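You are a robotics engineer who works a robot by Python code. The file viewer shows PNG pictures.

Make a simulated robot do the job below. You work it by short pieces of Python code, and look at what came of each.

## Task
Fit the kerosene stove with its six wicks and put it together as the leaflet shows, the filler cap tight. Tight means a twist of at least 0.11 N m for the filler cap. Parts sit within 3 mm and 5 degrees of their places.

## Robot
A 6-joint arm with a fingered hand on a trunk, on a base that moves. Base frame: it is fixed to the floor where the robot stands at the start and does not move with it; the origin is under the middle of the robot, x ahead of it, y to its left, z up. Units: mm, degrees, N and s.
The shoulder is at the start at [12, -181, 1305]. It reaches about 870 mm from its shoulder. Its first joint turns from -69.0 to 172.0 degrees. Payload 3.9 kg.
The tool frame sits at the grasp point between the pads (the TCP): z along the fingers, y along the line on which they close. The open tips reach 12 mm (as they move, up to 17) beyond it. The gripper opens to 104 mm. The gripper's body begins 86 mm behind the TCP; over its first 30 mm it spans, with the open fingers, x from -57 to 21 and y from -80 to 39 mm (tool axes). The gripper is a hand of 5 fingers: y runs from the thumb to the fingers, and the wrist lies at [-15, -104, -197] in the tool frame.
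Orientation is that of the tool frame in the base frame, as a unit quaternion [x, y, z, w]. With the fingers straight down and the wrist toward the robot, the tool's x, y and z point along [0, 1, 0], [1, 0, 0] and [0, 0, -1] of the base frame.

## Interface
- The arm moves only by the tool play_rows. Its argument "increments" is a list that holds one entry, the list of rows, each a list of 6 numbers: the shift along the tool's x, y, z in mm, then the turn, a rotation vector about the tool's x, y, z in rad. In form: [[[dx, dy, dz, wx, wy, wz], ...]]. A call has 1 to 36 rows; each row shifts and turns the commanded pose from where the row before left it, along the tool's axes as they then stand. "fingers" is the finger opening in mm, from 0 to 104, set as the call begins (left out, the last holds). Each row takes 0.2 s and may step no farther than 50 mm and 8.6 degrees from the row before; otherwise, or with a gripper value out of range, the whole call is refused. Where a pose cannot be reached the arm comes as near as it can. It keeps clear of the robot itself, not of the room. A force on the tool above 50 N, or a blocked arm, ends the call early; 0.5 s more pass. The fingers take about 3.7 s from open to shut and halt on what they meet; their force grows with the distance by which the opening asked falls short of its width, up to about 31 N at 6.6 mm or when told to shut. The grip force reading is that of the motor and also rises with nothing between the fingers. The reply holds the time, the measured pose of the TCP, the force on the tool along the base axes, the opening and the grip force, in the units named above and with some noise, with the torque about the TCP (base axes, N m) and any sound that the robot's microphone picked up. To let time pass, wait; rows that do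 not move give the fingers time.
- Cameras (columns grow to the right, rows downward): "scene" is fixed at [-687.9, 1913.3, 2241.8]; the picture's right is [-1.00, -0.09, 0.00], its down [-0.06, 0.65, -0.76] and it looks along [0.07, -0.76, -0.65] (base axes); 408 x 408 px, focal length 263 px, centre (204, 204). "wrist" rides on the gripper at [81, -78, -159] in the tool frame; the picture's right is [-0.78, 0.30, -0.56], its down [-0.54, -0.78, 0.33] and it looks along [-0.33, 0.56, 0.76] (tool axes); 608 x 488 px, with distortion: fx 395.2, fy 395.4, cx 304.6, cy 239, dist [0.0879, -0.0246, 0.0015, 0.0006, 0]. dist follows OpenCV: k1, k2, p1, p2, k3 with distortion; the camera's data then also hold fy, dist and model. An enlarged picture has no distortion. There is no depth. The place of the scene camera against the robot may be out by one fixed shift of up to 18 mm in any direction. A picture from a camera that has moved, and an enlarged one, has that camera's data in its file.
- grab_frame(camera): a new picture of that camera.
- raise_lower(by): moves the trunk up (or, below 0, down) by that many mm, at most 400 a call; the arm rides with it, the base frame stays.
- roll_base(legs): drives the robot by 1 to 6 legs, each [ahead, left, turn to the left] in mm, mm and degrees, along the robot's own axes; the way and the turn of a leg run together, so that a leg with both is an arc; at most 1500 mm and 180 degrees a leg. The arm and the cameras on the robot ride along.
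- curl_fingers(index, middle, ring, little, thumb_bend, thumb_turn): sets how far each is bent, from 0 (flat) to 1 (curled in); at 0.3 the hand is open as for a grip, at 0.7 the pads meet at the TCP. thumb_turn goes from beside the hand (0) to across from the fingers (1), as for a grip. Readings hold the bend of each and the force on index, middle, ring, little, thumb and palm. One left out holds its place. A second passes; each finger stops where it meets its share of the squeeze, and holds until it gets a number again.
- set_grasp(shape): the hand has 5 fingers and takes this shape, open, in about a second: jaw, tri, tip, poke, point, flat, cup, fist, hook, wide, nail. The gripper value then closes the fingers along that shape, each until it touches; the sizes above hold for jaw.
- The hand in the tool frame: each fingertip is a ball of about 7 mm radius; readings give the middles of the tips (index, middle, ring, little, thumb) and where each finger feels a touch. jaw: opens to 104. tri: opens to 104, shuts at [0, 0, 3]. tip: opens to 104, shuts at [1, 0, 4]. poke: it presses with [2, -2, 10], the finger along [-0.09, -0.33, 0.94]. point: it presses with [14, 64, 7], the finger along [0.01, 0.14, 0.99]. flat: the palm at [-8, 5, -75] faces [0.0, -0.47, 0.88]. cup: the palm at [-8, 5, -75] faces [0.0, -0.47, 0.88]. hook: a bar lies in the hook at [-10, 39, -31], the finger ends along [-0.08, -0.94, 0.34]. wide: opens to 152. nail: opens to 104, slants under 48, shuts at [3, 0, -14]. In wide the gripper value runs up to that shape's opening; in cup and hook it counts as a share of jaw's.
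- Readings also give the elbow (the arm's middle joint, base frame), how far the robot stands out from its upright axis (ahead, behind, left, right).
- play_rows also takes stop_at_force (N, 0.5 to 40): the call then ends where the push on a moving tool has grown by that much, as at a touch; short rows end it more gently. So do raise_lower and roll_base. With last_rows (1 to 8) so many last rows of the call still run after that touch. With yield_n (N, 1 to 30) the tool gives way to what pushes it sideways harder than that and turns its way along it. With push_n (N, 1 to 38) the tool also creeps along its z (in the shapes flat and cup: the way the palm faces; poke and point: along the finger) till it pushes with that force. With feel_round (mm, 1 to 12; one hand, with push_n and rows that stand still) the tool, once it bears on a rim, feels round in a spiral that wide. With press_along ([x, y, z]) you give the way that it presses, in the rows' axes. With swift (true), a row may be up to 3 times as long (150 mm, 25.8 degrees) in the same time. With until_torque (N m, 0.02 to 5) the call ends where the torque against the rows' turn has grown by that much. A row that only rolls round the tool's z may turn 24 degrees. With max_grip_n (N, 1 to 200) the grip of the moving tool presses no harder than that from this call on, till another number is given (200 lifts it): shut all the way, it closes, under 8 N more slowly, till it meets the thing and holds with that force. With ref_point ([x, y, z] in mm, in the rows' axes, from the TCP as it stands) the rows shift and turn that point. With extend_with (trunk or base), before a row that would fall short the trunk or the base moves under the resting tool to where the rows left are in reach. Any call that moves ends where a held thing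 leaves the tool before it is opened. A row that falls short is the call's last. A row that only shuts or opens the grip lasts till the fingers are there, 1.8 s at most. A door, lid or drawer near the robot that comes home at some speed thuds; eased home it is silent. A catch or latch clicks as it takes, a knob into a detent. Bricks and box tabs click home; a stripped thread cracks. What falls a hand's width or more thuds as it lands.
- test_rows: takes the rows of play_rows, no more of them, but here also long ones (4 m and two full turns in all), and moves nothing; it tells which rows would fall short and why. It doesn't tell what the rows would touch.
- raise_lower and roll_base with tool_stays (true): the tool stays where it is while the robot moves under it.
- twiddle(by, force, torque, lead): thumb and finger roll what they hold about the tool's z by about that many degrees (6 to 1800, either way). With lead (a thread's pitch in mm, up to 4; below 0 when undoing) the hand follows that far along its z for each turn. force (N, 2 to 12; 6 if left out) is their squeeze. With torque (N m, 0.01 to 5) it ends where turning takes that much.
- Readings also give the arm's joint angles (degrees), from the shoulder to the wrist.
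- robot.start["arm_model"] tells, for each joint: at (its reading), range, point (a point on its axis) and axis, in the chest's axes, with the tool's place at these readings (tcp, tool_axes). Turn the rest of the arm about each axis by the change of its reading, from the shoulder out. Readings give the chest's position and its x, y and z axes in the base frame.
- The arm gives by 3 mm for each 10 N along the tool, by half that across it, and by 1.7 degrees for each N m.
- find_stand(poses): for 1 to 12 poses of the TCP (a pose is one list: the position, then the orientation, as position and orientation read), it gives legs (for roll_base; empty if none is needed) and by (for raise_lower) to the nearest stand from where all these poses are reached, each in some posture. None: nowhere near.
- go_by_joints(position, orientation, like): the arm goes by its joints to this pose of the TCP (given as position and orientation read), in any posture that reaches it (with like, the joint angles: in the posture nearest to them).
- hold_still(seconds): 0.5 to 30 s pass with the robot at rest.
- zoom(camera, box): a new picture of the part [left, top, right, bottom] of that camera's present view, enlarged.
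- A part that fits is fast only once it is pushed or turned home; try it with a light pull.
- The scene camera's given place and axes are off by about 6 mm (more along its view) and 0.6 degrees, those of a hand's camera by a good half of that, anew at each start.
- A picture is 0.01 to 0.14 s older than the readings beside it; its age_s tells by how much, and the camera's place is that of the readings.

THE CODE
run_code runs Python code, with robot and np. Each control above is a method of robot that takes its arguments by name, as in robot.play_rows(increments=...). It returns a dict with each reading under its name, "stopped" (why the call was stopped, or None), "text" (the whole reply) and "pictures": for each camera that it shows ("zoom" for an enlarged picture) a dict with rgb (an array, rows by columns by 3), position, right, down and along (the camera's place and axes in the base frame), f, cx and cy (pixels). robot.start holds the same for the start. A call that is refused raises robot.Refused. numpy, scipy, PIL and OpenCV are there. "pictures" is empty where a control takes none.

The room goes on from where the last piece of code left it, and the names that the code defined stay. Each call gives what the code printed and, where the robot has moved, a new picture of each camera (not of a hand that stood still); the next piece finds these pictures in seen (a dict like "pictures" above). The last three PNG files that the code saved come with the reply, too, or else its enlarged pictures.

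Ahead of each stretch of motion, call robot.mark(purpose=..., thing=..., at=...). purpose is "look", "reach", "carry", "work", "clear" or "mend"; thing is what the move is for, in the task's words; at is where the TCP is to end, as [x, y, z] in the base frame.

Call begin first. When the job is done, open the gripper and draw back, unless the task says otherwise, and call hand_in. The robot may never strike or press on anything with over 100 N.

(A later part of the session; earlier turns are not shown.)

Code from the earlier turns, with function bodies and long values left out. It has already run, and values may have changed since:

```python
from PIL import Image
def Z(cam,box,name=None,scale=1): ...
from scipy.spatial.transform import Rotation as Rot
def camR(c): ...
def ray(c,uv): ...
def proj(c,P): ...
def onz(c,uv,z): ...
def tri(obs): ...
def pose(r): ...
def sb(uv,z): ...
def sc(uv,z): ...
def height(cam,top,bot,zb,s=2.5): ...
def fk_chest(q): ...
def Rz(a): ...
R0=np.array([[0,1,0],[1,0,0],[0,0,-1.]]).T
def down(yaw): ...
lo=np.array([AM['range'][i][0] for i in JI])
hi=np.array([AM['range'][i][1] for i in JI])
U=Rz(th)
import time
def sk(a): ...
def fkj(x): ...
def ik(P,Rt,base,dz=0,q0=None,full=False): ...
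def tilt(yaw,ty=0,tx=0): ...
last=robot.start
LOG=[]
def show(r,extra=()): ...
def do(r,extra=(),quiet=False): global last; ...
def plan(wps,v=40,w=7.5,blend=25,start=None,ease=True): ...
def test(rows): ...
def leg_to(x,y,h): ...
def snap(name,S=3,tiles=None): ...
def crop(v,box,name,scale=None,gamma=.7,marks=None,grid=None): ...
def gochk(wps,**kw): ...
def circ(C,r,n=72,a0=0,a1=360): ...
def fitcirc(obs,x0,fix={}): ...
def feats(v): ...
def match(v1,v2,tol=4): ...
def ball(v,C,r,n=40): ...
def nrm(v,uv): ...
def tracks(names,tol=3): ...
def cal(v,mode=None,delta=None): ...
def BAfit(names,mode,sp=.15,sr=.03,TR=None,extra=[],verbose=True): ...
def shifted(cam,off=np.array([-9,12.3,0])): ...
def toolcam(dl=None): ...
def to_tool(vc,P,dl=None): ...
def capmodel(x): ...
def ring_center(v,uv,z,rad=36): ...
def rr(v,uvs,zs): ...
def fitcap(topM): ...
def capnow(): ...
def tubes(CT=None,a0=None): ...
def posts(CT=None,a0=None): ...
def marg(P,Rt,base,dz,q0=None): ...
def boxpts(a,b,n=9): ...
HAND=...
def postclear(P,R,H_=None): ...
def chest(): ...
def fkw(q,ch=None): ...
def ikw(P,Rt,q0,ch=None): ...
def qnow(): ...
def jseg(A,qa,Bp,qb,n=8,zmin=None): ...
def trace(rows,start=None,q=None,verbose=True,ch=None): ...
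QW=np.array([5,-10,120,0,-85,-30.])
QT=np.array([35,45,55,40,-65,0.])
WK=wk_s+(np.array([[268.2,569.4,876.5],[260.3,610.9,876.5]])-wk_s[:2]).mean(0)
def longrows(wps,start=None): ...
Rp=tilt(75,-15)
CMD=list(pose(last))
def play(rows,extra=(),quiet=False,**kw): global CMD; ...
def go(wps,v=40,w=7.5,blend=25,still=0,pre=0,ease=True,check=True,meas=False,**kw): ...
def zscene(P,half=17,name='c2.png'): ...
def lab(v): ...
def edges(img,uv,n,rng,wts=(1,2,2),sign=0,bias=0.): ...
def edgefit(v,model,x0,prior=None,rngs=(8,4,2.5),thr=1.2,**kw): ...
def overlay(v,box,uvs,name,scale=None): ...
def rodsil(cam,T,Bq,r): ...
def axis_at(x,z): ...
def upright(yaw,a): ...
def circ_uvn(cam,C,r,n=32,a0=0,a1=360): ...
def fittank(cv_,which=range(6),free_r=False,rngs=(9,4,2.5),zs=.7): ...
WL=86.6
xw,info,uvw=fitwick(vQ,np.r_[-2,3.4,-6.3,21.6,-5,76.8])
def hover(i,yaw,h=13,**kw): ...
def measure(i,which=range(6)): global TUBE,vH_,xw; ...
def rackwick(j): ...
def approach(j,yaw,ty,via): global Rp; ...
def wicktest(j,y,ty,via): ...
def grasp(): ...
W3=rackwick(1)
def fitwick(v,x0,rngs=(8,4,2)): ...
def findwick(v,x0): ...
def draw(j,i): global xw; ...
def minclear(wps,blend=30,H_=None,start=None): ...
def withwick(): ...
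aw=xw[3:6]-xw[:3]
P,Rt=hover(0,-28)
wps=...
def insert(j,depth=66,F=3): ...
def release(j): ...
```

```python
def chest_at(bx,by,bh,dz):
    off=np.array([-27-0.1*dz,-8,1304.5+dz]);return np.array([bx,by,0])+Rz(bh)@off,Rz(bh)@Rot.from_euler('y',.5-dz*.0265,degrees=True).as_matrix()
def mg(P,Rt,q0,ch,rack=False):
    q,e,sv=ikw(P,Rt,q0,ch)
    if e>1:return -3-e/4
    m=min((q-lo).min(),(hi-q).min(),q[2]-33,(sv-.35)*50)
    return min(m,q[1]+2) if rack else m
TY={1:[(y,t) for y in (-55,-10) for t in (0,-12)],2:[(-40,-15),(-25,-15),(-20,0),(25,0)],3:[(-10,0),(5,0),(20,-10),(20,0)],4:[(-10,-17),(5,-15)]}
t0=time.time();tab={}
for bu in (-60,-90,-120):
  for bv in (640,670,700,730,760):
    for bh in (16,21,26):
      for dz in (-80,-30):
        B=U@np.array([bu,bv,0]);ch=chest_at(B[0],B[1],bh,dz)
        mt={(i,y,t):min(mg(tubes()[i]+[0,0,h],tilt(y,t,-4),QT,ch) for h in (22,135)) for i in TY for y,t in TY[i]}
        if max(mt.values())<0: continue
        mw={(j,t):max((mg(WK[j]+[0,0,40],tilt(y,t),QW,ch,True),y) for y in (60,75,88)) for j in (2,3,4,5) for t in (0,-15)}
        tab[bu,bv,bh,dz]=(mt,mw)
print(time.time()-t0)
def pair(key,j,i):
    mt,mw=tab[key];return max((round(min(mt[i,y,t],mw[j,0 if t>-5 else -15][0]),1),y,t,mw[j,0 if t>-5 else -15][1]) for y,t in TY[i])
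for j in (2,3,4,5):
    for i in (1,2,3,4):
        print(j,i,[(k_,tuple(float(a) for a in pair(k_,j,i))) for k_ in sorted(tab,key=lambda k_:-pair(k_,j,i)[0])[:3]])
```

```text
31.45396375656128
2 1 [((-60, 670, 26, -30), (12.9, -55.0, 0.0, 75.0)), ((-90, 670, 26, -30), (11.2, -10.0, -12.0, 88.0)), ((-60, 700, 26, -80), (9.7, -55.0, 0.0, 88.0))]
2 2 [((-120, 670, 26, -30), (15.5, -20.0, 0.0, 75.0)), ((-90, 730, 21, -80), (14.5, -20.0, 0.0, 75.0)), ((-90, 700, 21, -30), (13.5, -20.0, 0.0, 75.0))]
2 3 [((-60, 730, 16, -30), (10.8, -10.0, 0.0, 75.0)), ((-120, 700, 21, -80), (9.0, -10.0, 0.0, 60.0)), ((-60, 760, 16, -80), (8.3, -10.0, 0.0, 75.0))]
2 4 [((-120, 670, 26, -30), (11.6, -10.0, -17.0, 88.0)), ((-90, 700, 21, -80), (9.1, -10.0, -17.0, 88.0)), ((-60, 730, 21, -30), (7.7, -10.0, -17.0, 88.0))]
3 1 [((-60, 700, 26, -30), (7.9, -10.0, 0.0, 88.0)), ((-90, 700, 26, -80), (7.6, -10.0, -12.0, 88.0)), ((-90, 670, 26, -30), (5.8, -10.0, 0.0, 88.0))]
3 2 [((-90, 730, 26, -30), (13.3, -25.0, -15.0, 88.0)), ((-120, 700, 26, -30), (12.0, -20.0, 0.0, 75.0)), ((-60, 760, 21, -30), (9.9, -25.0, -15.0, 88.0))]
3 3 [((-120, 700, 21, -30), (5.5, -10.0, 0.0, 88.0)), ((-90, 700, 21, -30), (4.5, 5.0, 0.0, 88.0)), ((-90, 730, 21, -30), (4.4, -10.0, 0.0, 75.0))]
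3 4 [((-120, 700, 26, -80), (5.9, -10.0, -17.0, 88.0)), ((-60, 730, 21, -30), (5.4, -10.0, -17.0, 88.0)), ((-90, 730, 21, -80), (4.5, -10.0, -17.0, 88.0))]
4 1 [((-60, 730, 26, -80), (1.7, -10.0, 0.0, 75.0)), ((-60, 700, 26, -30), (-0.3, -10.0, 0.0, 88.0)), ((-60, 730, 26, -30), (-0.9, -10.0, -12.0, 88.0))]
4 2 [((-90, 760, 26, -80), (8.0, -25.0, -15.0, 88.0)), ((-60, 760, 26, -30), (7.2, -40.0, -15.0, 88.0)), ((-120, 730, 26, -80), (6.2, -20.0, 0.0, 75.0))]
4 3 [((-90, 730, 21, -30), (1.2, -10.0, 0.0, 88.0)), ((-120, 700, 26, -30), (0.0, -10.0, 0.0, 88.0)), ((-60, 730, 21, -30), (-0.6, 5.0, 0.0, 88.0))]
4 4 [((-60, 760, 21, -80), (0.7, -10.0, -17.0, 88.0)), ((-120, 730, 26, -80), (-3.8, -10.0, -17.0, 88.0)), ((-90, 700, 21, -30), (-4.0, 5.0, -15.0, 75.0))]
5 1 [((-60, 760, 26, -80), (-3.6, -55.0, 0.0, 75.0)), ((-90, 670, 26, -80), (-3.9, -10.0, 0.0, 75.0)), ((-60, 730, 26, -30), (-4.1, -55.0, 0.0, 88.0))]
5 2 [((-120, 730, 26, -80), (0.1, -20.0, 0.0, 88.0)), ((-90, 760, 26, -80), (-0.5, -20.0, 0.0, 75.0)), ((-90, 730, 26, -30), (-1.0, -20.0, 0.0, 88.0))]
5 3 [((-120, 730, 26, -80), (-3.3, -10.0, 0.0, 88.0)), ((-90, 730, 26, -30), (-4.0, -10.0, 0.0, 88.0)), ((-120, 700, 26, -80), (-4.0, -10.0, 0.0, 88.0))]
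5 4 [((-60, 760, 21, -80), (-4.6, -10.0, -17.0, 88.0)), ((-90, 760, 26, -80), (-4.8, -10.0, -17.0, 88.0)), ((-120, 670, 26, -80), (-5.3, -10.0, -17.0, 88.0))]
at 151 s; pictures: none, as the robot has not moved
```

```python
from scipy.optimize import minimize
def score(z,assign,verbose=False):
    bu,bv,bh,dz=z;B=U@np.array([bu,bv,0]);ch=chest_at(B[0],B[1],bh,dz);o=[]
    for j,i,t,ys in assign:
        a=max((min(mg(tubes()[i]+[0,0,h],tilt(y,t,-4),QT,ch) for h in (25,120)),y) for y in ys)
        b_=max((mg(WK[j]+[0,0,38],tilt(y,t),QW,ch,True),y) for y in (78,86,94))
        o.append((round(a[0],1),a[1],round(b_[0],1),b_[1]))
    if verbose:print(np.round(z),[tuple(map(float,x)) for x in o])
    return min(min(x[0],x[2]) for x in o)
for assign in ([(2,4,-16,(-15,-5)),(3,1,-8,(-12,)),(4,2,-5,(-22,))],[(2,1,-10,(-12,)),(3,4,-16,(-15,-5)),(4,2,-5,(-22,))],[(2,1,-10,(-12,)),(3,3,0,(-15,)),(4,2,-5,(-22,))]):
    z0=np.array([-70,720,25,-45.])
    s_=minimize(lambda z:-score(z,assign),z0,method='Nelder-Mead',options=dict(maxfev=120,initial_simplex=np.vstack([z0,z0+np.diag([20,-20,3,25])])))
    score(s_.x,assign,True)
for i,ys,ts in [(1,(-55,-30,-20,-12,0),(0,-8,-12)),(2,(-40,-30,-22,-10),(0,-5,-15)),(3,(-25,-15,-5,5),(0,-5)),(4,(-30,-20,-15,-5),(-10,-16))]:
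    for t in ts: print(i,t,{y:[int(postclear(tubes()[i]+[0,0,h],tilt(y,t,-4))) for h in (20,35)] for y in ys})
```

```text
[-84. 705.  26. -41.] [(1.3, -15.0, 11.9, 94.0), (1.3, -12.0, 10.9, 94.0), (5.4, -22.0, 1.4, 94.0)]
[-84. 706.  25. -44.] [(2.1, -12.0, 14.8, 94.0), (1.7, -15.0, 11.0, 94.0), (5.7, -22.0, 1.7, 94.0)]
[-65. 724.  22. -22.] [(-3.3, -12.0, 15.9, 94.0), (-3.3, -15.0, 10.7, 78.0), (18.3, -22.0, -0.8, 94.0)]
1 0 {-55: [25, 28], -30: [13, 13], -20: [14, 14], -12: [16, 16], 0: [18, 18]}
1 -8 {-55: [16, 16], -30: [11, 11], -20: [14, 14], -12: [15, 16], 0: [18, 18]}
1 -12 {-55: [10, 10], -30: [10, 10], -20: [14, 14], -12: [14, 16], 0: [14, 18]}
2 0 {-40: [3, 12], -30: [5, 13], -22: [6, 14], -10: [4, 13]}
2 -5 {-40: [6, 16], -30: [6, 14], -22: [6, 14], -10: [4, 13]}
2 -15 {-40: [12, 20], -30: [10, 17], -22: [8, 16], -10: [5, 13]}
3 0 {-25: [10, 10], -15: [17, 17], -5: [25, 25], 5: [31, 31]}
3 -5 {-25: [3, 5], -15: [9, 10], -5: [17, 18], 5: [23, 24]}
4 -10 {-30: [-4, -4], -20: [2, 2], -15: [4, 4], -5: [8, 8]}
4 -16 {-30: [0, 0], -20: [6, 6], -15: [8, 8], -5: [12, 12]}
at 151 s; pictures: none, as the robot has not moved
```

```python
def base_to(bu,bv,bh,**kw):
    global CMD
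    B=U@np.array([bu,bv,0]);r=do(robot.roll_base(legs=[leg_to(B[0],B[1],bh)],**kw),['robot x, y, heading']);CMD=list(pose(r));print(B)
def trunk(by,**kw):
    global CMD
    r=do(robot.raise_lower(by=by,**kw),['chest position']);CMD=list(pose(r))
p,R=CMD
go([(p+[-3,4,105],R),((518,270,1010),tilt(12,-8)),((440,400,965),tilt(48,-8))],blend=30)
robot.mark(purpose='reach',thing='wick 3',at=[float(x) for x in WK[2]-[0,0,5]])
trunk(40);base_to(-80,690,24.5)
p,R=CMD
for j,t in ((2,-8),(3,-16),(4,-5)): print(j,{y:wicktest(j,y,t,[]) for y in (70,78,86,94)})
for i,y,t in ((1,-12,-8),(1,-50,0),(4,-5,-16),(4,-15,-16),(3,-10,0),(2,-25,-8)):
    P=tubes()[i];print(i,y,t,test(longrows([((515,280,1020),tilt(12,t)),(P+[0,10,135],tilt(y,t,-4)),(P+[0,0,20],tilt(y,t,-4))])).split('\n')[0][:130])
```

```text
t 155.0 p [439.9 400.1 964.3] ypr [48.06 -0.29 -8.12] F [-0.4, -0.2, -0.6] T [0.01, 0.01, -0.01] gap 24.2 grip 0.0 ff [0.0, 0.0, 0.1, 0.0, 0.0, 0.0] stop None
    {"joints allow a turn about the tool's z of": [120.0, -50.0]}
    meas-cmd [-0.1  0.1 -0.7] [ 0.13 -0.28  0.06]
t 156.2 p [ 440.1  399.3 1004.7] ypr [48.06 -0.29 -8.12] F [0.1, -0.7, 0.6] T [-0.01, -0.02, 0.03] gap 24.2 grip 0.0 ff [0.0, 0.1, 0.0, 0.1, 0.1, 0.0] stop None
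    chest position [-184.5, 610.6, 1263.5]
t 157.8 p [ 425.6  485.5 1005.5] ypr [52.59 -0.11 -8.19] F [-0.7, -0.2, -1.0] T [0.01, 0.01, 0.03] gap 24.2 grip 0.0 ff [0.0, 0.0, 0.0, 0.1, 0.0, 0.1] stop None
    robot x, y, heading [-194.1, 657.9, 24.5]
[-193.95  667.      0.  ]
2 {70: 'ok', 78: 'ok', 86: 'ok', 94: 'ok'}
3 {70: 'body', 78: 'body', 86: 'body', 94: 'ok'}
4 {70: 'body', 78: 'body', 86: 'body', 94: 'ok'}
1 -12 -8 every row is in reach
1 -50 0 every row is in reach
4 -5 -16 would fall short: row 2 (row 2: the arm can't take that pose from this posture; short by 49.0 mm and 4.0 degrees; another posture 
4 -15 -16 every row is in reach
3 -10 0 would fall short: row 2, 3 (row 2: the arm can't take that pose from this posture; short by 67.0 mm and 10.0 degrees; another post
2 -25 -8 every row is in reach
at 158 s; pictures: scene, wrist
```

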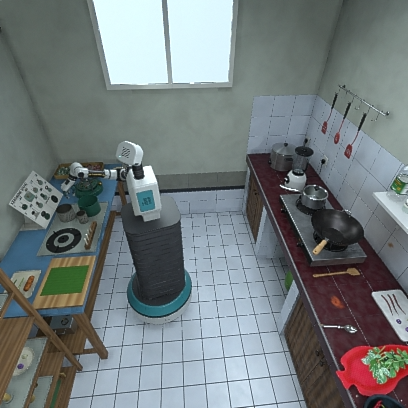

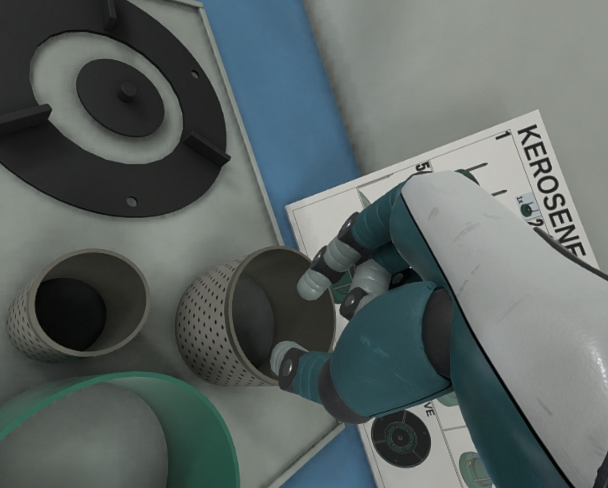

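```python
vR=snap('R')
GP=np.array([0.,0.,3.3])
print({y:wicktest(2,y,-16,[]) for y in (70,78,86)})
wps=approach(2,80,-16,[((340,580,960),tilt(72,-14))])
go(wps,blend=30)
W_=rackwick(2)
def descend(j):
    global W_
    Pg=W_-[0,0,8.5]-Rp@GP
    go([(Pg,Rp)],v=12)
    W_=rackwick(j);p,R=pose(last);e=R.T@(W_-[0,0,8.5]-p)-GP;print('left over (tool)',e);return e
def pinch(j):
    global W3
    play([[0.]*6],fingers=0,max_grip_n=5,extra=['fingertips'])
    W3=rackwick(j);p,R=pose(last);print('wick in tool',R.T@(W3-[0,0,9]-p))
e=descend(2)
if abs(e[0])<1.4 and abs(e[1])<3 and abs(e[2])<3.2: pinch(2)
```

```text
{70: 'body', 78: 'ok', 86: 'ok'}
t 160.3 p [251.  654.  895.9] ypr [ 79.72  -0.27 -15.8 ] F [-0.7, 0.6, -0.3] T [0.0, -0.06, -0.01] gap 24.2 grip 0.0 ff [0.1, 0.1, 0.0, 0.0, 0.0, 0.0] stop None
    {"joints allow a turn about the tool's z of": [10.0, -30.0]}
    meas-cmd [-0.2   0.98  0.93] [ 0.3   0.15 -0.28]
rack wick [252.69 652.3  252.15 652.09 876.2 ] 70 74 0.22
c1.png (550, 760) 2
t 161.5 p [252.  652.1 873.1] ypr [ 79.72  -0.27 -15.8 ] F [0.2, -0.7, -0.5] T [-0.03, 0.03, 0.01] gap 24.2 grip 0.0 ff [0.0, 0.0, 0.0, 0.1, 0.0, 0.1] stop None
    {"joints allow a turn about the tool's z of": [10.0, -40.0]}
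    meas-cmd [ 0.2  -0.36  0.73] [ 0.3   0.15 -0.28]
rack wick [252.7  651.56 252.28 651.37 876.52] 70 74 0.26
c1.png (550, 760) 2
left over (tool) [ 0.22 -0.42  0.36]
t 163.1 p [252.  653.3 871.4] ypr [ 79.72  -0.27 -15.8 ] F [0.4, -0.2, 0.3] T [0.03, -0.04, 0.0] gap 5.6 grip 5.2 ff [4.8, 0.1, 0.0, 0.1, 4.8, 0.0] stop None
    fingertips [[0.9, 10.2, 4.5], [-8.3, -4.0, -51.5], [-25.4, -7.1, -59.8], [-36.4, -8.3, -66.0], [0.6, -9.5, 2.8]]
    {'mean force': [0.12, -0.08, 0.12], 'touch': [[1.3, 6.2, 4.0], None, None, None, [0.8, -3.4, 2.4]], "joints allow a turn about the tool's z of": [10.0, -40.0]}
    meas-cmd [ 0.14  0.95 -1.19] [ 0.21  0.11 -0.19]
rack wick [251.75 655.94 252.34 653.64 875.72] 57 72 0.24
c1.png (550, 760) 2
wick in tool [1.56 2.54 2.88]
at 163 s; pictures: scene, wrist, c1.png
```

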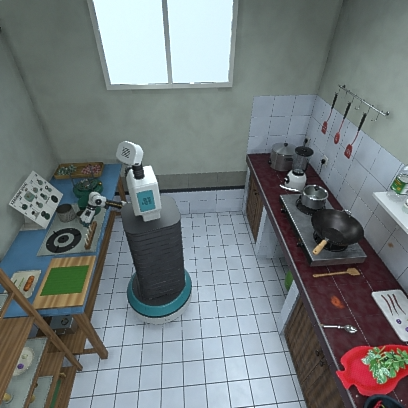

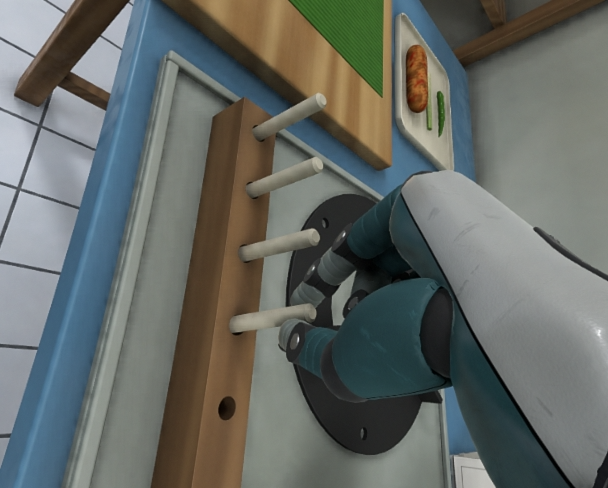

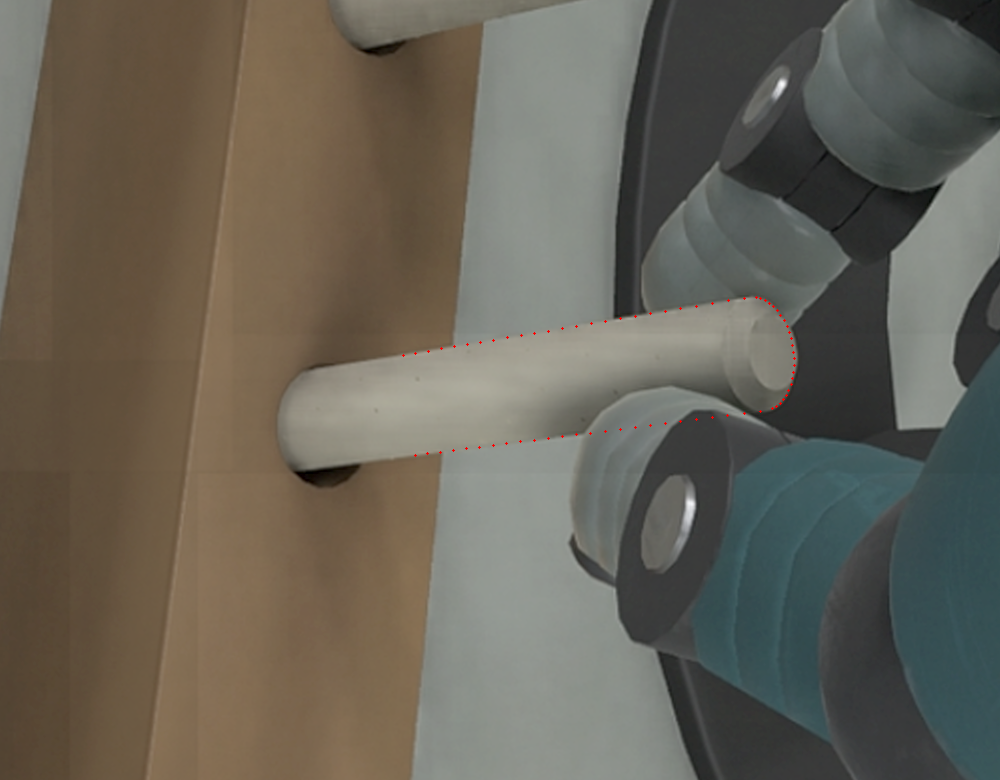

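```python
draw(2,4)
aw=xw[3:6]-xw[:3]
def carrypath(i,y):
    aw=xw[3:6]-xw[:3];P,Rt=hover(i,y);p,R=pose(last);y0=Rot.from_matrix(R@R0.T).as_euler('ZYX',degrees=True)[0]
    return [(p+[50,-35,32],R),((370,545,985),upright(min(y0,70)-8,aw)),((460,420,1005),upright(35,aw)),((520,280,1005),upright(max(y,-20)*.5,aw)),(P+[10,25,35],Rt),(P,Rt)]
for y in (-20,-15,-10,-5,0):
    wps=carrypath(4,y);P,Rt=wps[-1];w2=wps+[(P-[0,0,68],Rt)]
    print(y,minclear(w2,H_=withwick()),test(plan(w2,start=tuple(CMD),blend=30)).split('\n')[0][:120])
```

```text
t 165.2 p [249.5 653.9 914. ] ypr [ 79.79   0.08 -15.94] F [0.6, -1.0, 0.0] T [-0.01, 0.01, 0.0] gap 4.4 grip 5.5 ff [4.9, 0.0, 0.0, 0.0, 5.1, 0.0] stop None
    {'touch': [[0.0, 4.8, 4.4], None, None, None, [1.2, -3.0, 3.2]], "joints allow a turn about the tool's z of": [10.0, -30.0]}
    meas-cmd [-2.5  0.6 -1.4] [-0.16  0.03 -0.13]
[-0.8   2.77 -3.85 23.15 -7.08 78.77  4.54] 110 116 pinch [1.27 1.92 3.3 ]
c1.png (520, 780) 2
-20 (np.float64(5.5), np.float64(0.44), np.float64(0.0)) every row is in reach
-15 (np.float64(8.0), np.float64(0.24), np.float64(0.0)) every row is in reach
-10 (np.float64(10.3), np.float64(0.0), np.float64(2.3)) would fall short: row 19 (row 19: the arm can't take that pose from this posture; short by 6.0 mm and 0.0 degrees; anoth
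-5 (np.float64(12.4), np.float64(0.0), np.float64(19.1)) would fall short: row 18 (row 18: the arm can't take that pose from this posture; short by 36.0 mm and 1.0 degrees; anot
0 (np.float64(13.8), np.float64(0.0), np.float64(25.9)) would fall short: row 17, 18 (row 17: the arm can't take that pose from this posture; short by 14.0 mm and 0.0 degrees;
at 165 s; pictures: scene, wrist, c1.png
```

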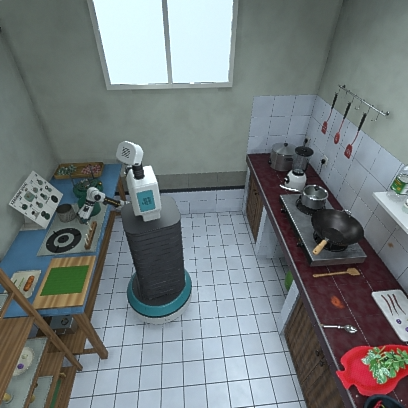

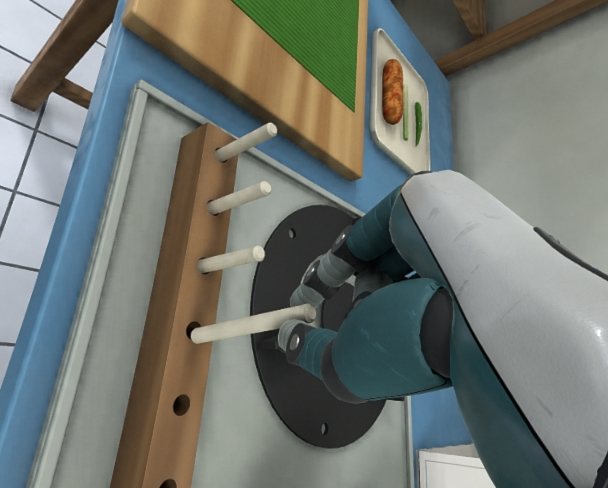

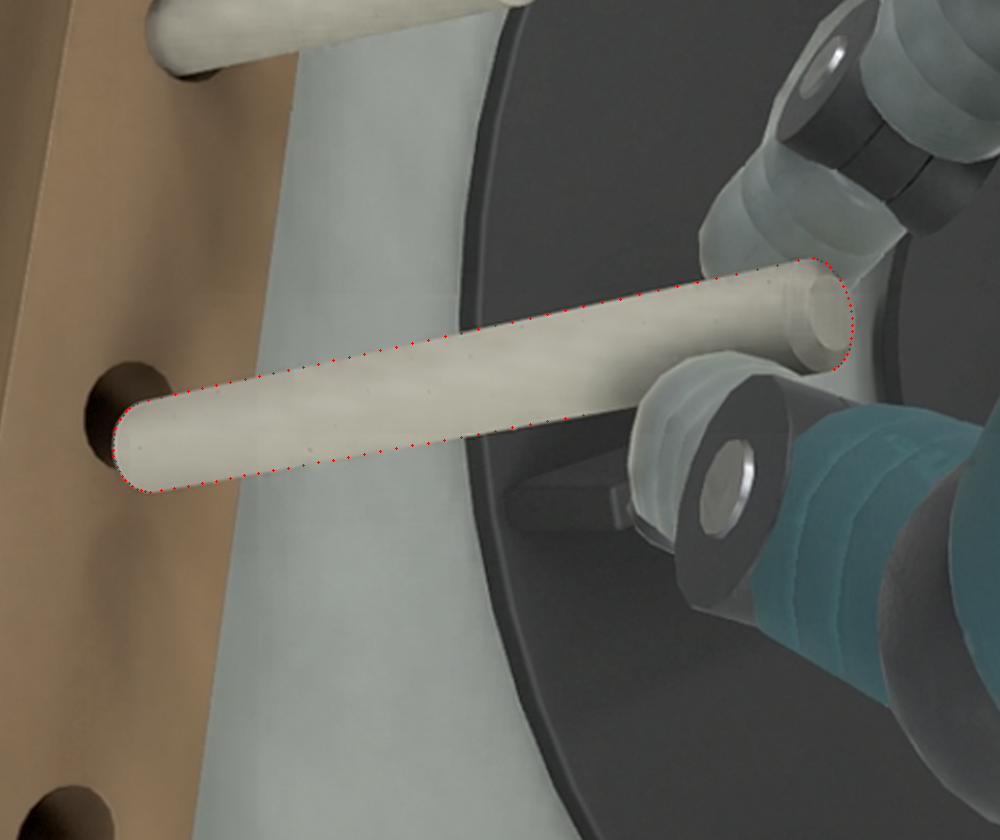

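```python
wps=carrypath(4,-19);trace(plan(wps,start=tuple(CMD),blend=30))
go(wps,blend=30)
dW=measure(4,[1,2,3,4])
```

```text
[262. 645. 922.] [ 80.   0. -16.] [  3.  11. 133.  31. -96. -43.] 0.0 0.88 373
[287. 627. 938.] [ 80.   0. -16.] [  5.  22. 131.  40. -93. -37.] 0.0 0.89 353
[313. 604. 953.] [ 76.  -1. -16.] [  5.  33. 130.  46. -85. -30.] 0.0 0.87 331
[337. 578. 967.] [ 70.  -4. -16.] [  4.  43. 128.  50. -75. -22.] 0.0 0.81 309
[361. 552. 980.] [ 64.  -6. -16.] [  1.  53. 126.  52. -65. -14.] 0.0 0.71 290
[384. 523. 988.] [ 58.  -6. -16.] [ -1.  60. 123.  52. -59.  -7.] 0.0 0.61 272
[406. 492. 993.] [ 51.  -6. -16.] [ -2.  64. 119.  50. -56.  -1.] 0.1 0.54 242
[428. 461. 998.] [ 45.  -6. -16.] [ -1.  66. 115.  49. -55.   3.] 0.0 0.51 212
[ 450.  431. 1002.] [ 38.  -6. -16.] [  2.  66. 111.  47. -57.   6.] 0.0 0.56 186
[ 464.  405. 1004.] [ 31.  -6. -16.] [  4.  64. 107.  43. -60.   9.] 0.1 0.62 165
[ 474.  383. 1004.] [ 24.  -6. -16.] [  6.  62. 104.  39. -63.  13.] 0.0 0.68 146
[ 484.  360. 1005.] [ 17.  -6. -16.] [  9.  59. 101.  34. -66.  15.] 0.0 0.77 130
[ 493.  338. 1005.] [ 10.  -6. -16.] [ 13.  56.  97.  29. -69.  18.] 0.0 0.87 116
[ 503.  315. 1005.] [  3.  -7. -16.] [ 18.  54.  91.  24. -72.  19.] 0.0 0.97 105
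[ 512.  293. 1005.] [ -5.  -7. -16.] [ 22.  51.  86.  18. -74.  21.] 0.0 1.06 94
[ 513.  264. 1003.] [-10.  -7. -16.] [ 23.  52.  82.  17. -73.  23.] 0.0 1.03 74
[ 503.  227. 1000.] [-12.  -7. -16.] [ 18.  58.  81.  22. -70.  27.] 0.0 0.87 48
[493. 191. 998.] [-14.  -7. -16.] [ 12.  64.  79.  27. -66.  31.] 0.0 0.69 37
[484. 154. 995.] [-17.  -7. -16.] [  6.  69.  77.  31. -61.  35.] 0.0 0.52 41
[475. 124. 984.] [-18.  -7. -16.] [  0.  73.  74.  35. -55.  37.] 0.0 0.41 43
[469. 109. 967.] [-18.  -7. -16.] [ -2.  73.  72.  35. -51.  37.] 0.0 0.43 34
[466. 103. 958.] [-18.  -7. -16.] [ -3.  72.  70.  35. -50.  37.] 0.0 0.46 22
t 170.7 p [471.1 103.3 958.7] ypr [-17.86  -6.43 -16.05] F [-0.4, 0.1, -0.1] T [-0.02, 0.01, 0.01] gap 4.1 grip 3.6 ff [2.9, 0.0, 0.0, 0.0, 3.2, 0.0] stop None
    {'touch': [[1.1, 5.7, 3.6], None, None, None, [1.6, -3.5, 3.6]], "joints allow a turn about the tool's z of": [80.0, -50.0]}
    meas-cmd [2.17 0.81 1.02] [0.14 0.06 0.23]
tank [499.34 137.47 862.37 -10.12   7.72  45.66] 128 128 0.23
wick [-0.54  2.54 -4.14 23.19 -4.71 78.7   4.54] 109 116 0.11
tube-bottom [ -5.63   0.15 -14.27] lean [  1.52  -0.56 -57.19]
c1.png (353, 780) 1.799
at 171 s; pictures: scene, wrist, c1.png
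```

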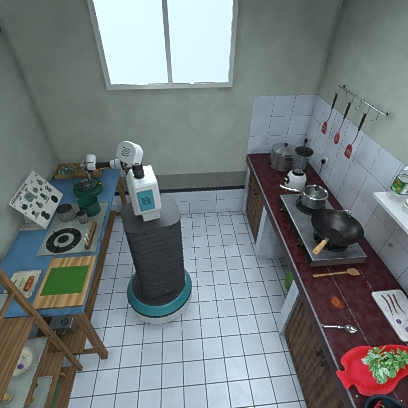

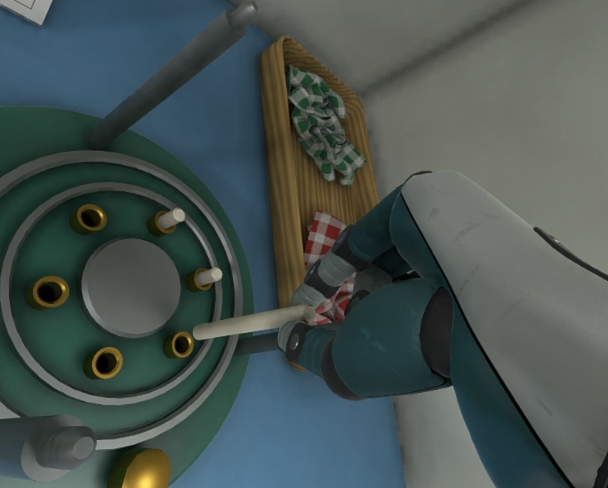

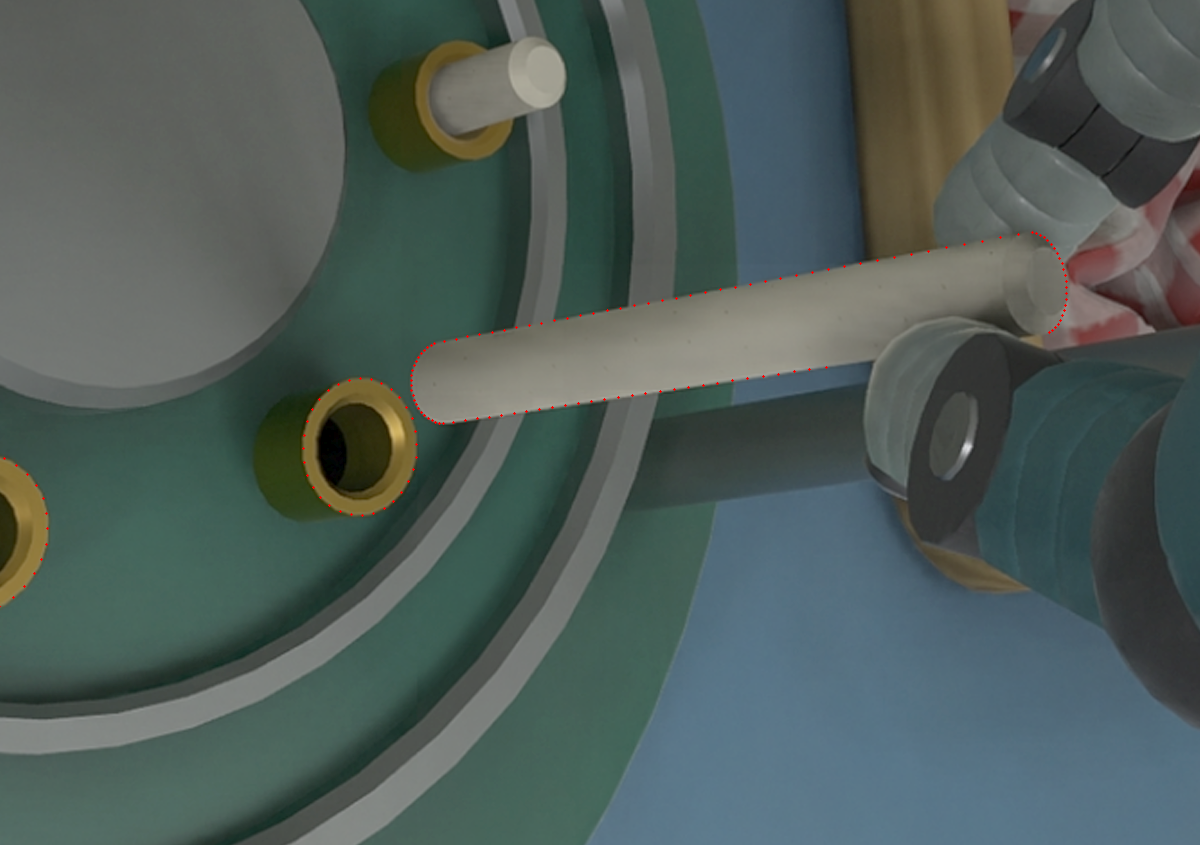

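```python
def align(i,y,h=6,which=range(6)):
    aw=xw[3:6]-xw[:3];Rt=upright(y,aw)
    go([(TUBE+[0,0,h]-Rt@xw[3:6],Rt)],v=8);return measure(i,which)
def insert(j,depth=58,F=3):
    p,R=pose(last);P=TUBE-R@xw[3:6];P2=TUBE-R@(xw[3:6]+(xw[:3]-xw[3:6])*depth/WL)
    wps=([(P+[0,0,min(5,p[2]-P[2]-1.5)],R)])+[(P-[0,0,3],R),(P2,R)]
    print('post clearance',postclear(P2,R))
    r=go(wps,v=5,blend=3,stop_at_force=F)
    p,R=pose(last);dep=(TUBE-(p+R@xw[3:6]))[2];print('depth',dep)
    v=snap('tmp');crop(v,(500,720,1100,1220),'c1.png',1.8);return dep
dW=align(4,-19,which=[1,2,3,4])
if np.hypot(*dW[:2])<2: insert(2,54)
```

```text
t 171.7 p [469.1 103.1 951.1] ypr [-18.4   -4.97 -15.77] F [-0.1, 0.6, 0.2] T [0.02, 0.0, 0.01] gap 4.1 grip 2.5 ff [3.0, 0.1, 0.0, 0.0, 3.2, 0.0] stop None
    {'touch': [[0.9, 6.0, 3.8], None, None, None, [0.4, -3.1, 3.7]], "joints allow a turn about the tool's z of": [70.0, -40.0]}
    meas-cmd [1.44 0.44 0.58] [ 0.15 -0.22 -0.05]
tank [500.   137.23 862.14 -10.12   7.72  45.64] 122 122 0.05
wick [-0.76  2.73 -3.87 23.15 -4.67 78.96  4.54] 115 116 0.04
tube-bottom [-1.13 -0.77 -6.59] lean [  0.17   0.29 -57.25]
c1.png (383, 780) 1.884
post clearance 5.818649881466412
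t 175.0 p [469.5 102.4 890.6] ypr [-18.38  -5.13 -15.74] F [0.3, -1.5, 0.1] T [0.0, -0.01, 0.02] gap 4.1 grip 3.2 ff [3.2, 0.1, 0.0, 0.1, 3.2, 0.1] stop None
    {'touch': [[1.3, 6.1, 4.9], None, None, None, [1.2, -2.9, 3.3]], "joints allow a turn about the tool's z of": [60.0, -40.0]}
    meas-cmd [ 1.37 -0.21  0.04] [-0.03 -0.16  0.02]
depth 53.90540993059153
c1.png origin (500, 720) scale 1.8
at 175 s; pictures: scene, wrist, c1.png
```

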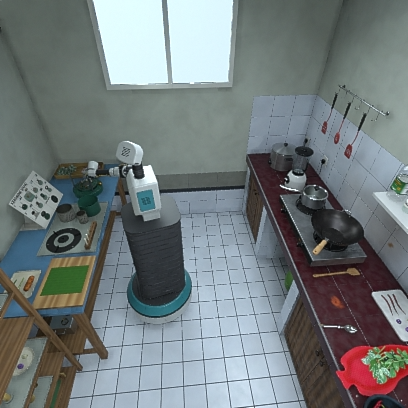

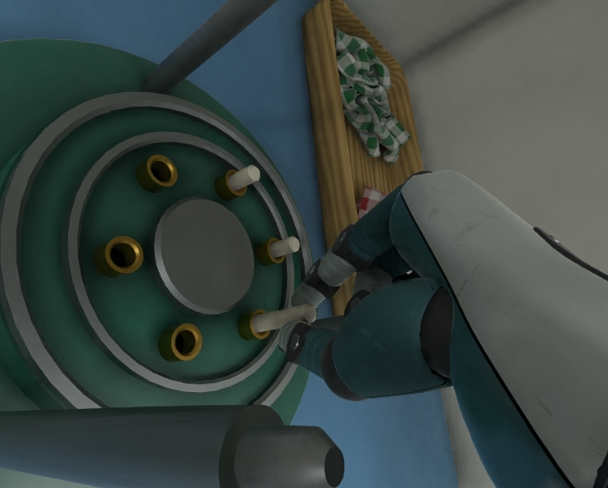

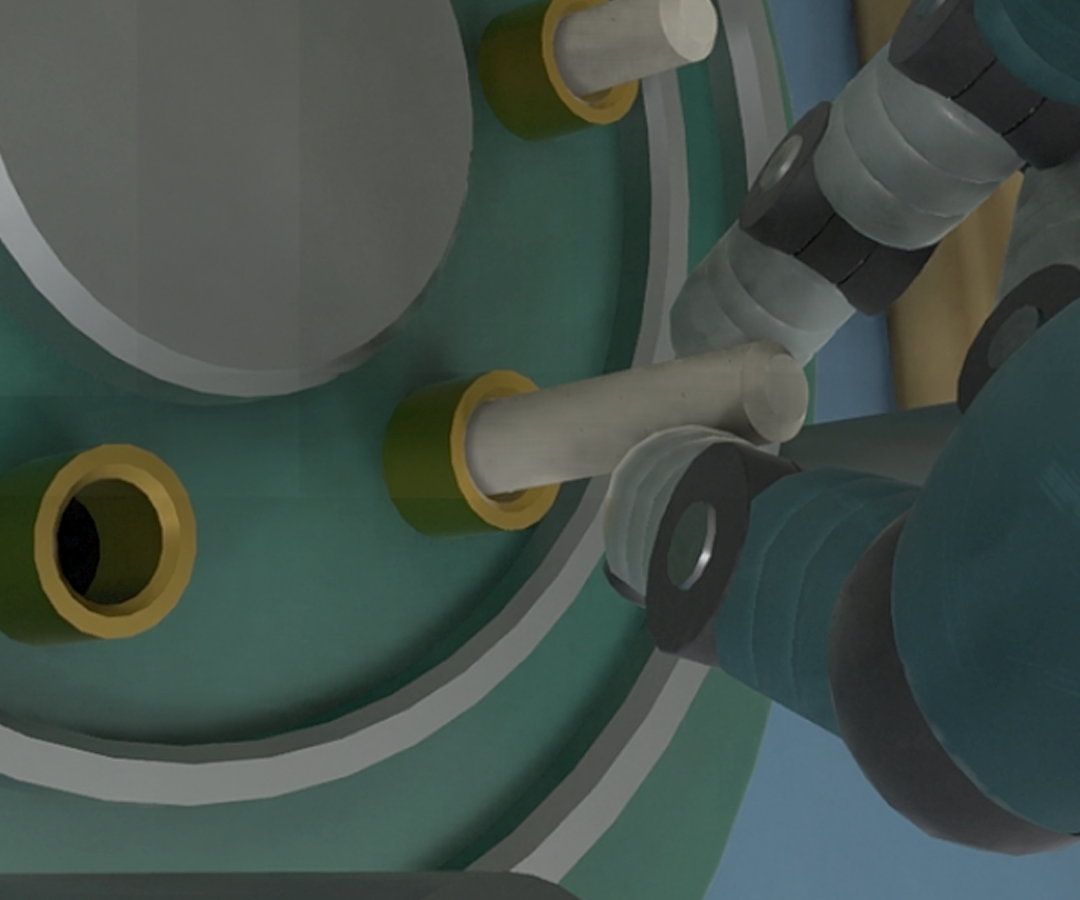

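```python
release(2)
Image.open('c1.png').save('c0.png')
p,R=CMD
via=[(p+[6,12,85],R),((518,270,1005),tilt(-5,-13,-4)),((450,440,975),tilt(40,-8)),((340,610,950),tilt(78,-4))]
print({(t,y):wicktest(3,y,t,via) for y in (70,78,86,94) for t in (0,-6)})
```

```text
t 176.3 p [469.5 102.7 890.5] ypr [-18.38  -5.13 -15.74] F [0.3, 0.0, -0.2] T [-0.02, -0.02, 0.01] gap 20.3 grip 0.0 ff [0.1, 0.1, 0.0, 0.0, 0.0, 0.1] stop None
    {'mean force': [0.06, -0.33, 0.16], "joints allow a turn about the tool's z of": [60.0, -40.0]}
    meas-cmd [ 0.96  0.16 -0.07] [-0.02 -0.11  0.02]
c1.png origin (650, 780) scale 2
{(0, 70): 'ok', (-6, 70): 'body', (0, 78): 'ok', (-6, 78): 'ok', (0, 86): 'ok', (-6, 86): 'ok', (0, 94): 'ok', (-6, 94): 'ok'}
at 176 s; pictures: scene, wrist, c1.png, c0.png
```

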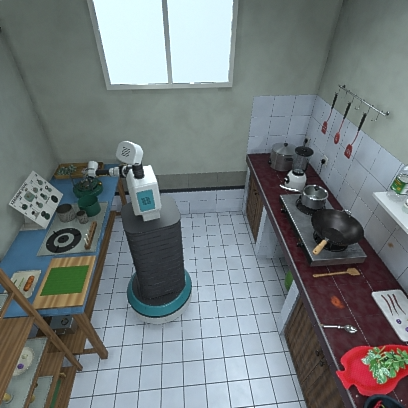

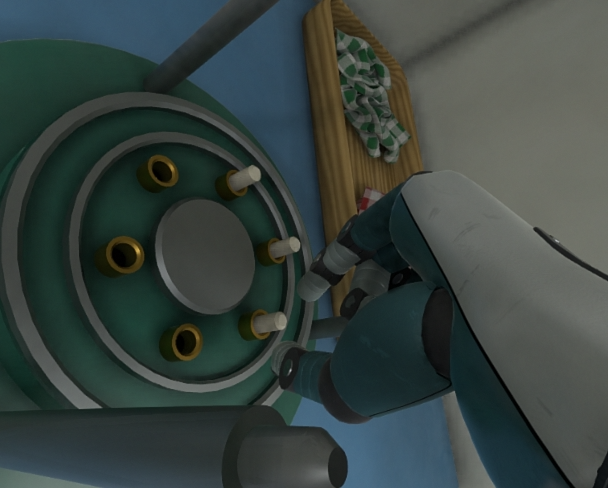

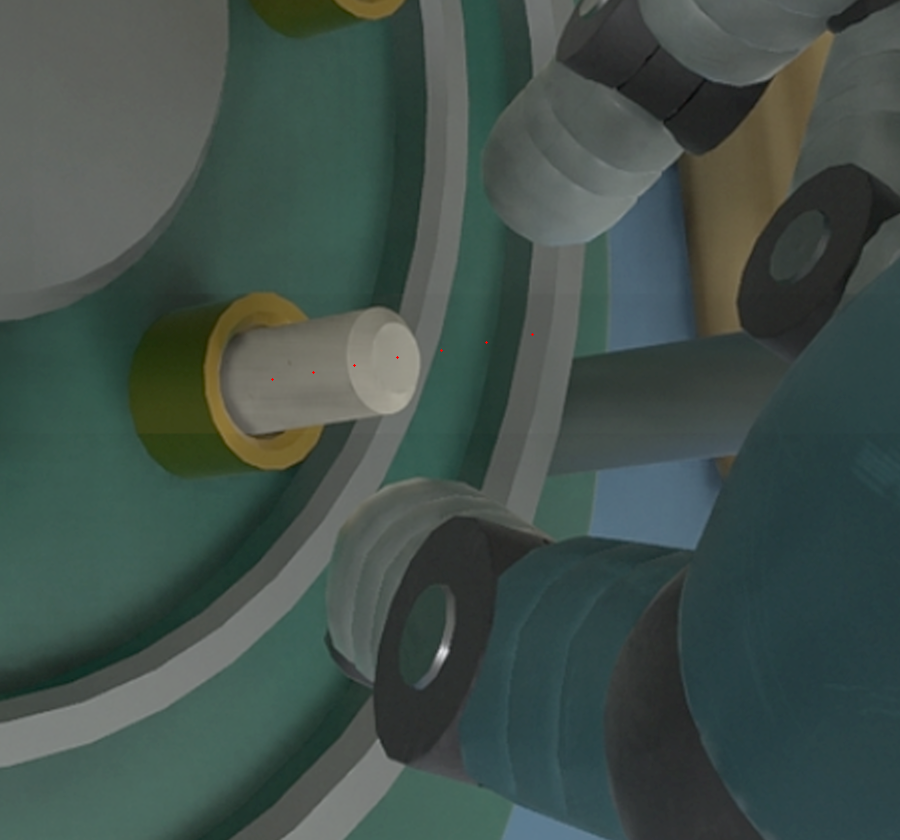

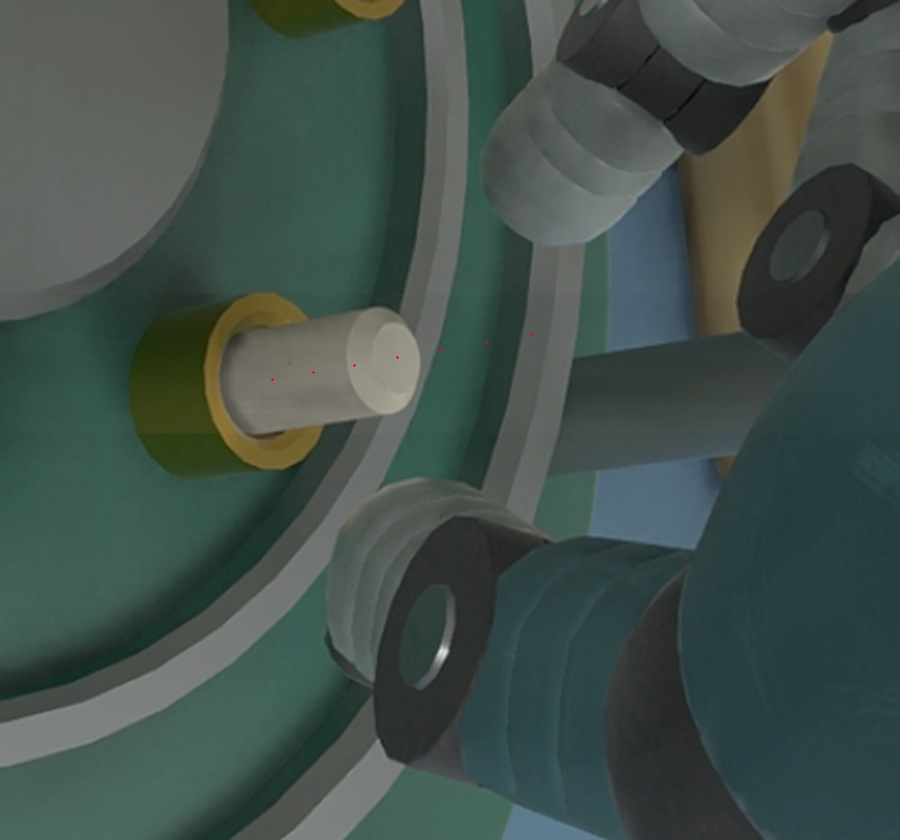

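```python
GP=np.array([-.3,0.,3.3])
wps=approach(3,81,-5,via);print(minclear(wps))
go(wps,blend=30)
W_=rackwick(3)
e=descend(3)
if abs(e[0])<1.4 and abs(e[1])<3 and abs(e[2])<3.2: pinch(3)
```

```text
(np.float64(7.4), np.float64(0.57), np.float64(0.1))
t 182.3 p [242.2 696.3 893.5] ypr [81.16 -0.03 -4.83] F [-0.1, -0.3, 0.3] T [0.0, -0.01, -0.05] gap 20.8 grip 0.0 ff [0.0, 0.1, 0.0, 0.1, 0.0, 0.0] stop None
    {"joints allow a turn about the tool's z of": [10.0, -20.0]}
    meas-cmd [-1.72  2.14 -1.56] [0.05 0.17 0.16]
rack wick [244.17 693.84 243.48 693.57 875.66] 72 74 0.22
c1.png (550, 760) 2
t 183.4 p [243.9 693.6 872.4] ypr [81.16 -0.03 -4.83] F [0.9, 0.1, 1.0] T [0.01, 0.0, 0.01] gap 20.8 grip 0.0 ff [0.0, 0.0, 0.1, 0.0, 0.0, 0.1] stop None
    {"joints allow a turn about the tool's z of": [10.0, -30.0]}
    meas-cmd [ 0.31 -0.33  0.48] [0.05 0.17 0.16]
rack wick [244.96 693.07 243.98 692.6  876.  ] 65 74 0.22
c1.png (550, 760) 2
left over (tool) [-0.54 -0.36  0.18]
t 184.7 p [243.9 693.6 872.8] ypr [81.17 -0.15 -4.93] F [0.6, 0.7, 0.2] T [0.0, 0.01, 0.0] gap 0.0 grip 5.0 ff [7.7, 0.1, 0.0, 0.1, 7.4, 0.0] stop None
    fingertips [[2.3, 6.9, 4.4], [-9.4, -3.8, -52.0], [-25.4, -7.5, -60.2], [-35.5, -8.2, -67.3], [0.2, -13.2, 3.0]]
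    {'mean force': [-0.05, 0.07, 0.47], 'touch': [[0.4, 1.4, 4.9], None, None, None, [-0.2, -7.1, 4.0]], "joints allow a turn about the tool's z of": [10.0, -30.0]}
    meas-cmd [ 0.22 -0.23  0.74] [ 0.14 -0.01  0.12]
rack wick [245.08 691.66 243.9  691.51 875.7 ] 52 70 0.31
c1.png (550, 760) 2
wick in tool [-1.06 -1.75  4.7 ]
at 185 s; pictures: scene, wrist, c1.png
```

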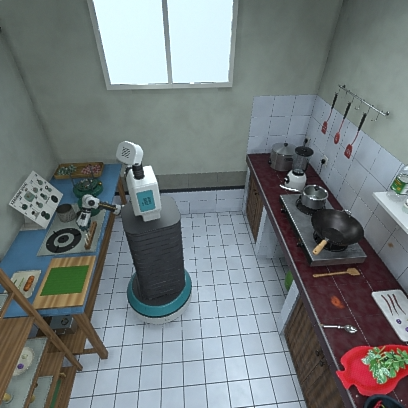

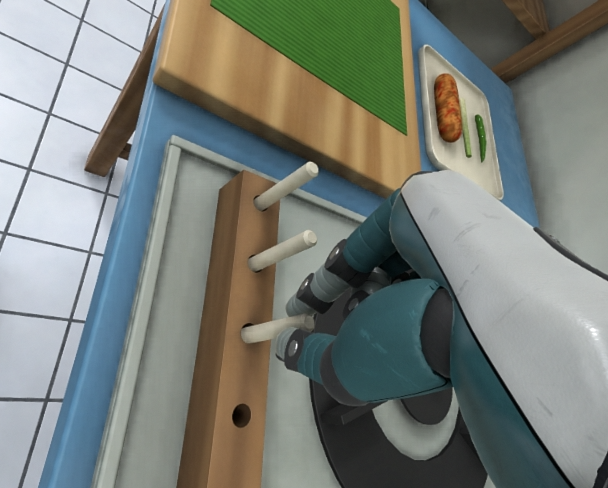

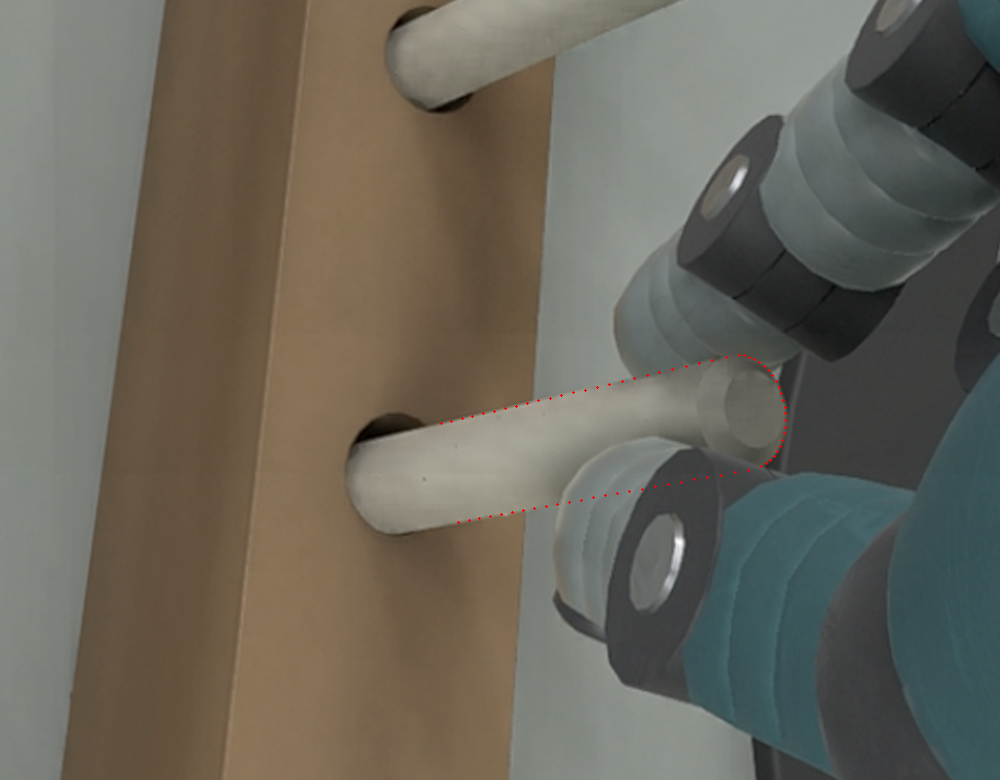

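```python
draw(3,1)
for y in (-55,-20,-12,-5):
    wps=carrypath(1,y);P,Rt=wps[-1];w2=wps+[(P-[0,0,72],Rt)]
    print(y,minclear(w2,H_=withwick()),test(plan(w2,start=tuple(CMD),blend=30)).split('\n')[0][:120])
```

```text
t 186.1 p [244.7 694.  916.9] ypr [81.17 -0.15 -4.93] F [1.1, 0.2, 0.2] T [0.01, -0.02, 0.0] gap 0.0 grip 5.2 ff [8.5, 0.1, 0.0, 0.0, 8.5, 0.0] stop None
    {'touch': [[1.9, 0.8, 4.2], None, None, None, [1.1, -8.7, 3.8]], "joints allow a turn about the tool's z of": [10.0, -20.0]}
    meas-cmd [0.8 0.4 0.1] [ 0.14 -0.01  0.12]
[-0.16 -4.14 -4.5   7.63 -2.19 81.72  4.52] 111 116 pinch [ 0.54 -3.96  3.3 ]
c1.png (520, 780) 2
-55 (np.float64(19.4), np.float64(0.0), np.float64(27.6)) would fall short: row 24, 25, 26 (row 24: the arm is stretched; short by 29.0 mm and 0.0 degrees; the last pose is in re
-20 (np.float64(5.7), np.float64(0.0), np.float64(3.5)) every row is in reach
-12 (np.float64(8.4), np.float64(0.0), np.float64(7.3)) would fall short: row 22 (row 22: the arm is stretched; short by 6.0 mm and 0.0 degrees; the last pose is in reach with 
-5 (np.float64(9.2), np.float64(0.0), np.float64(14.0)) would fall short: row 21, 22 (row 21: the arm is stretched; short by 7.0 mm and 0.0 degrees; the last pose is in reach w
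at 186 s; pictures: scene, wrist, c1.png
```

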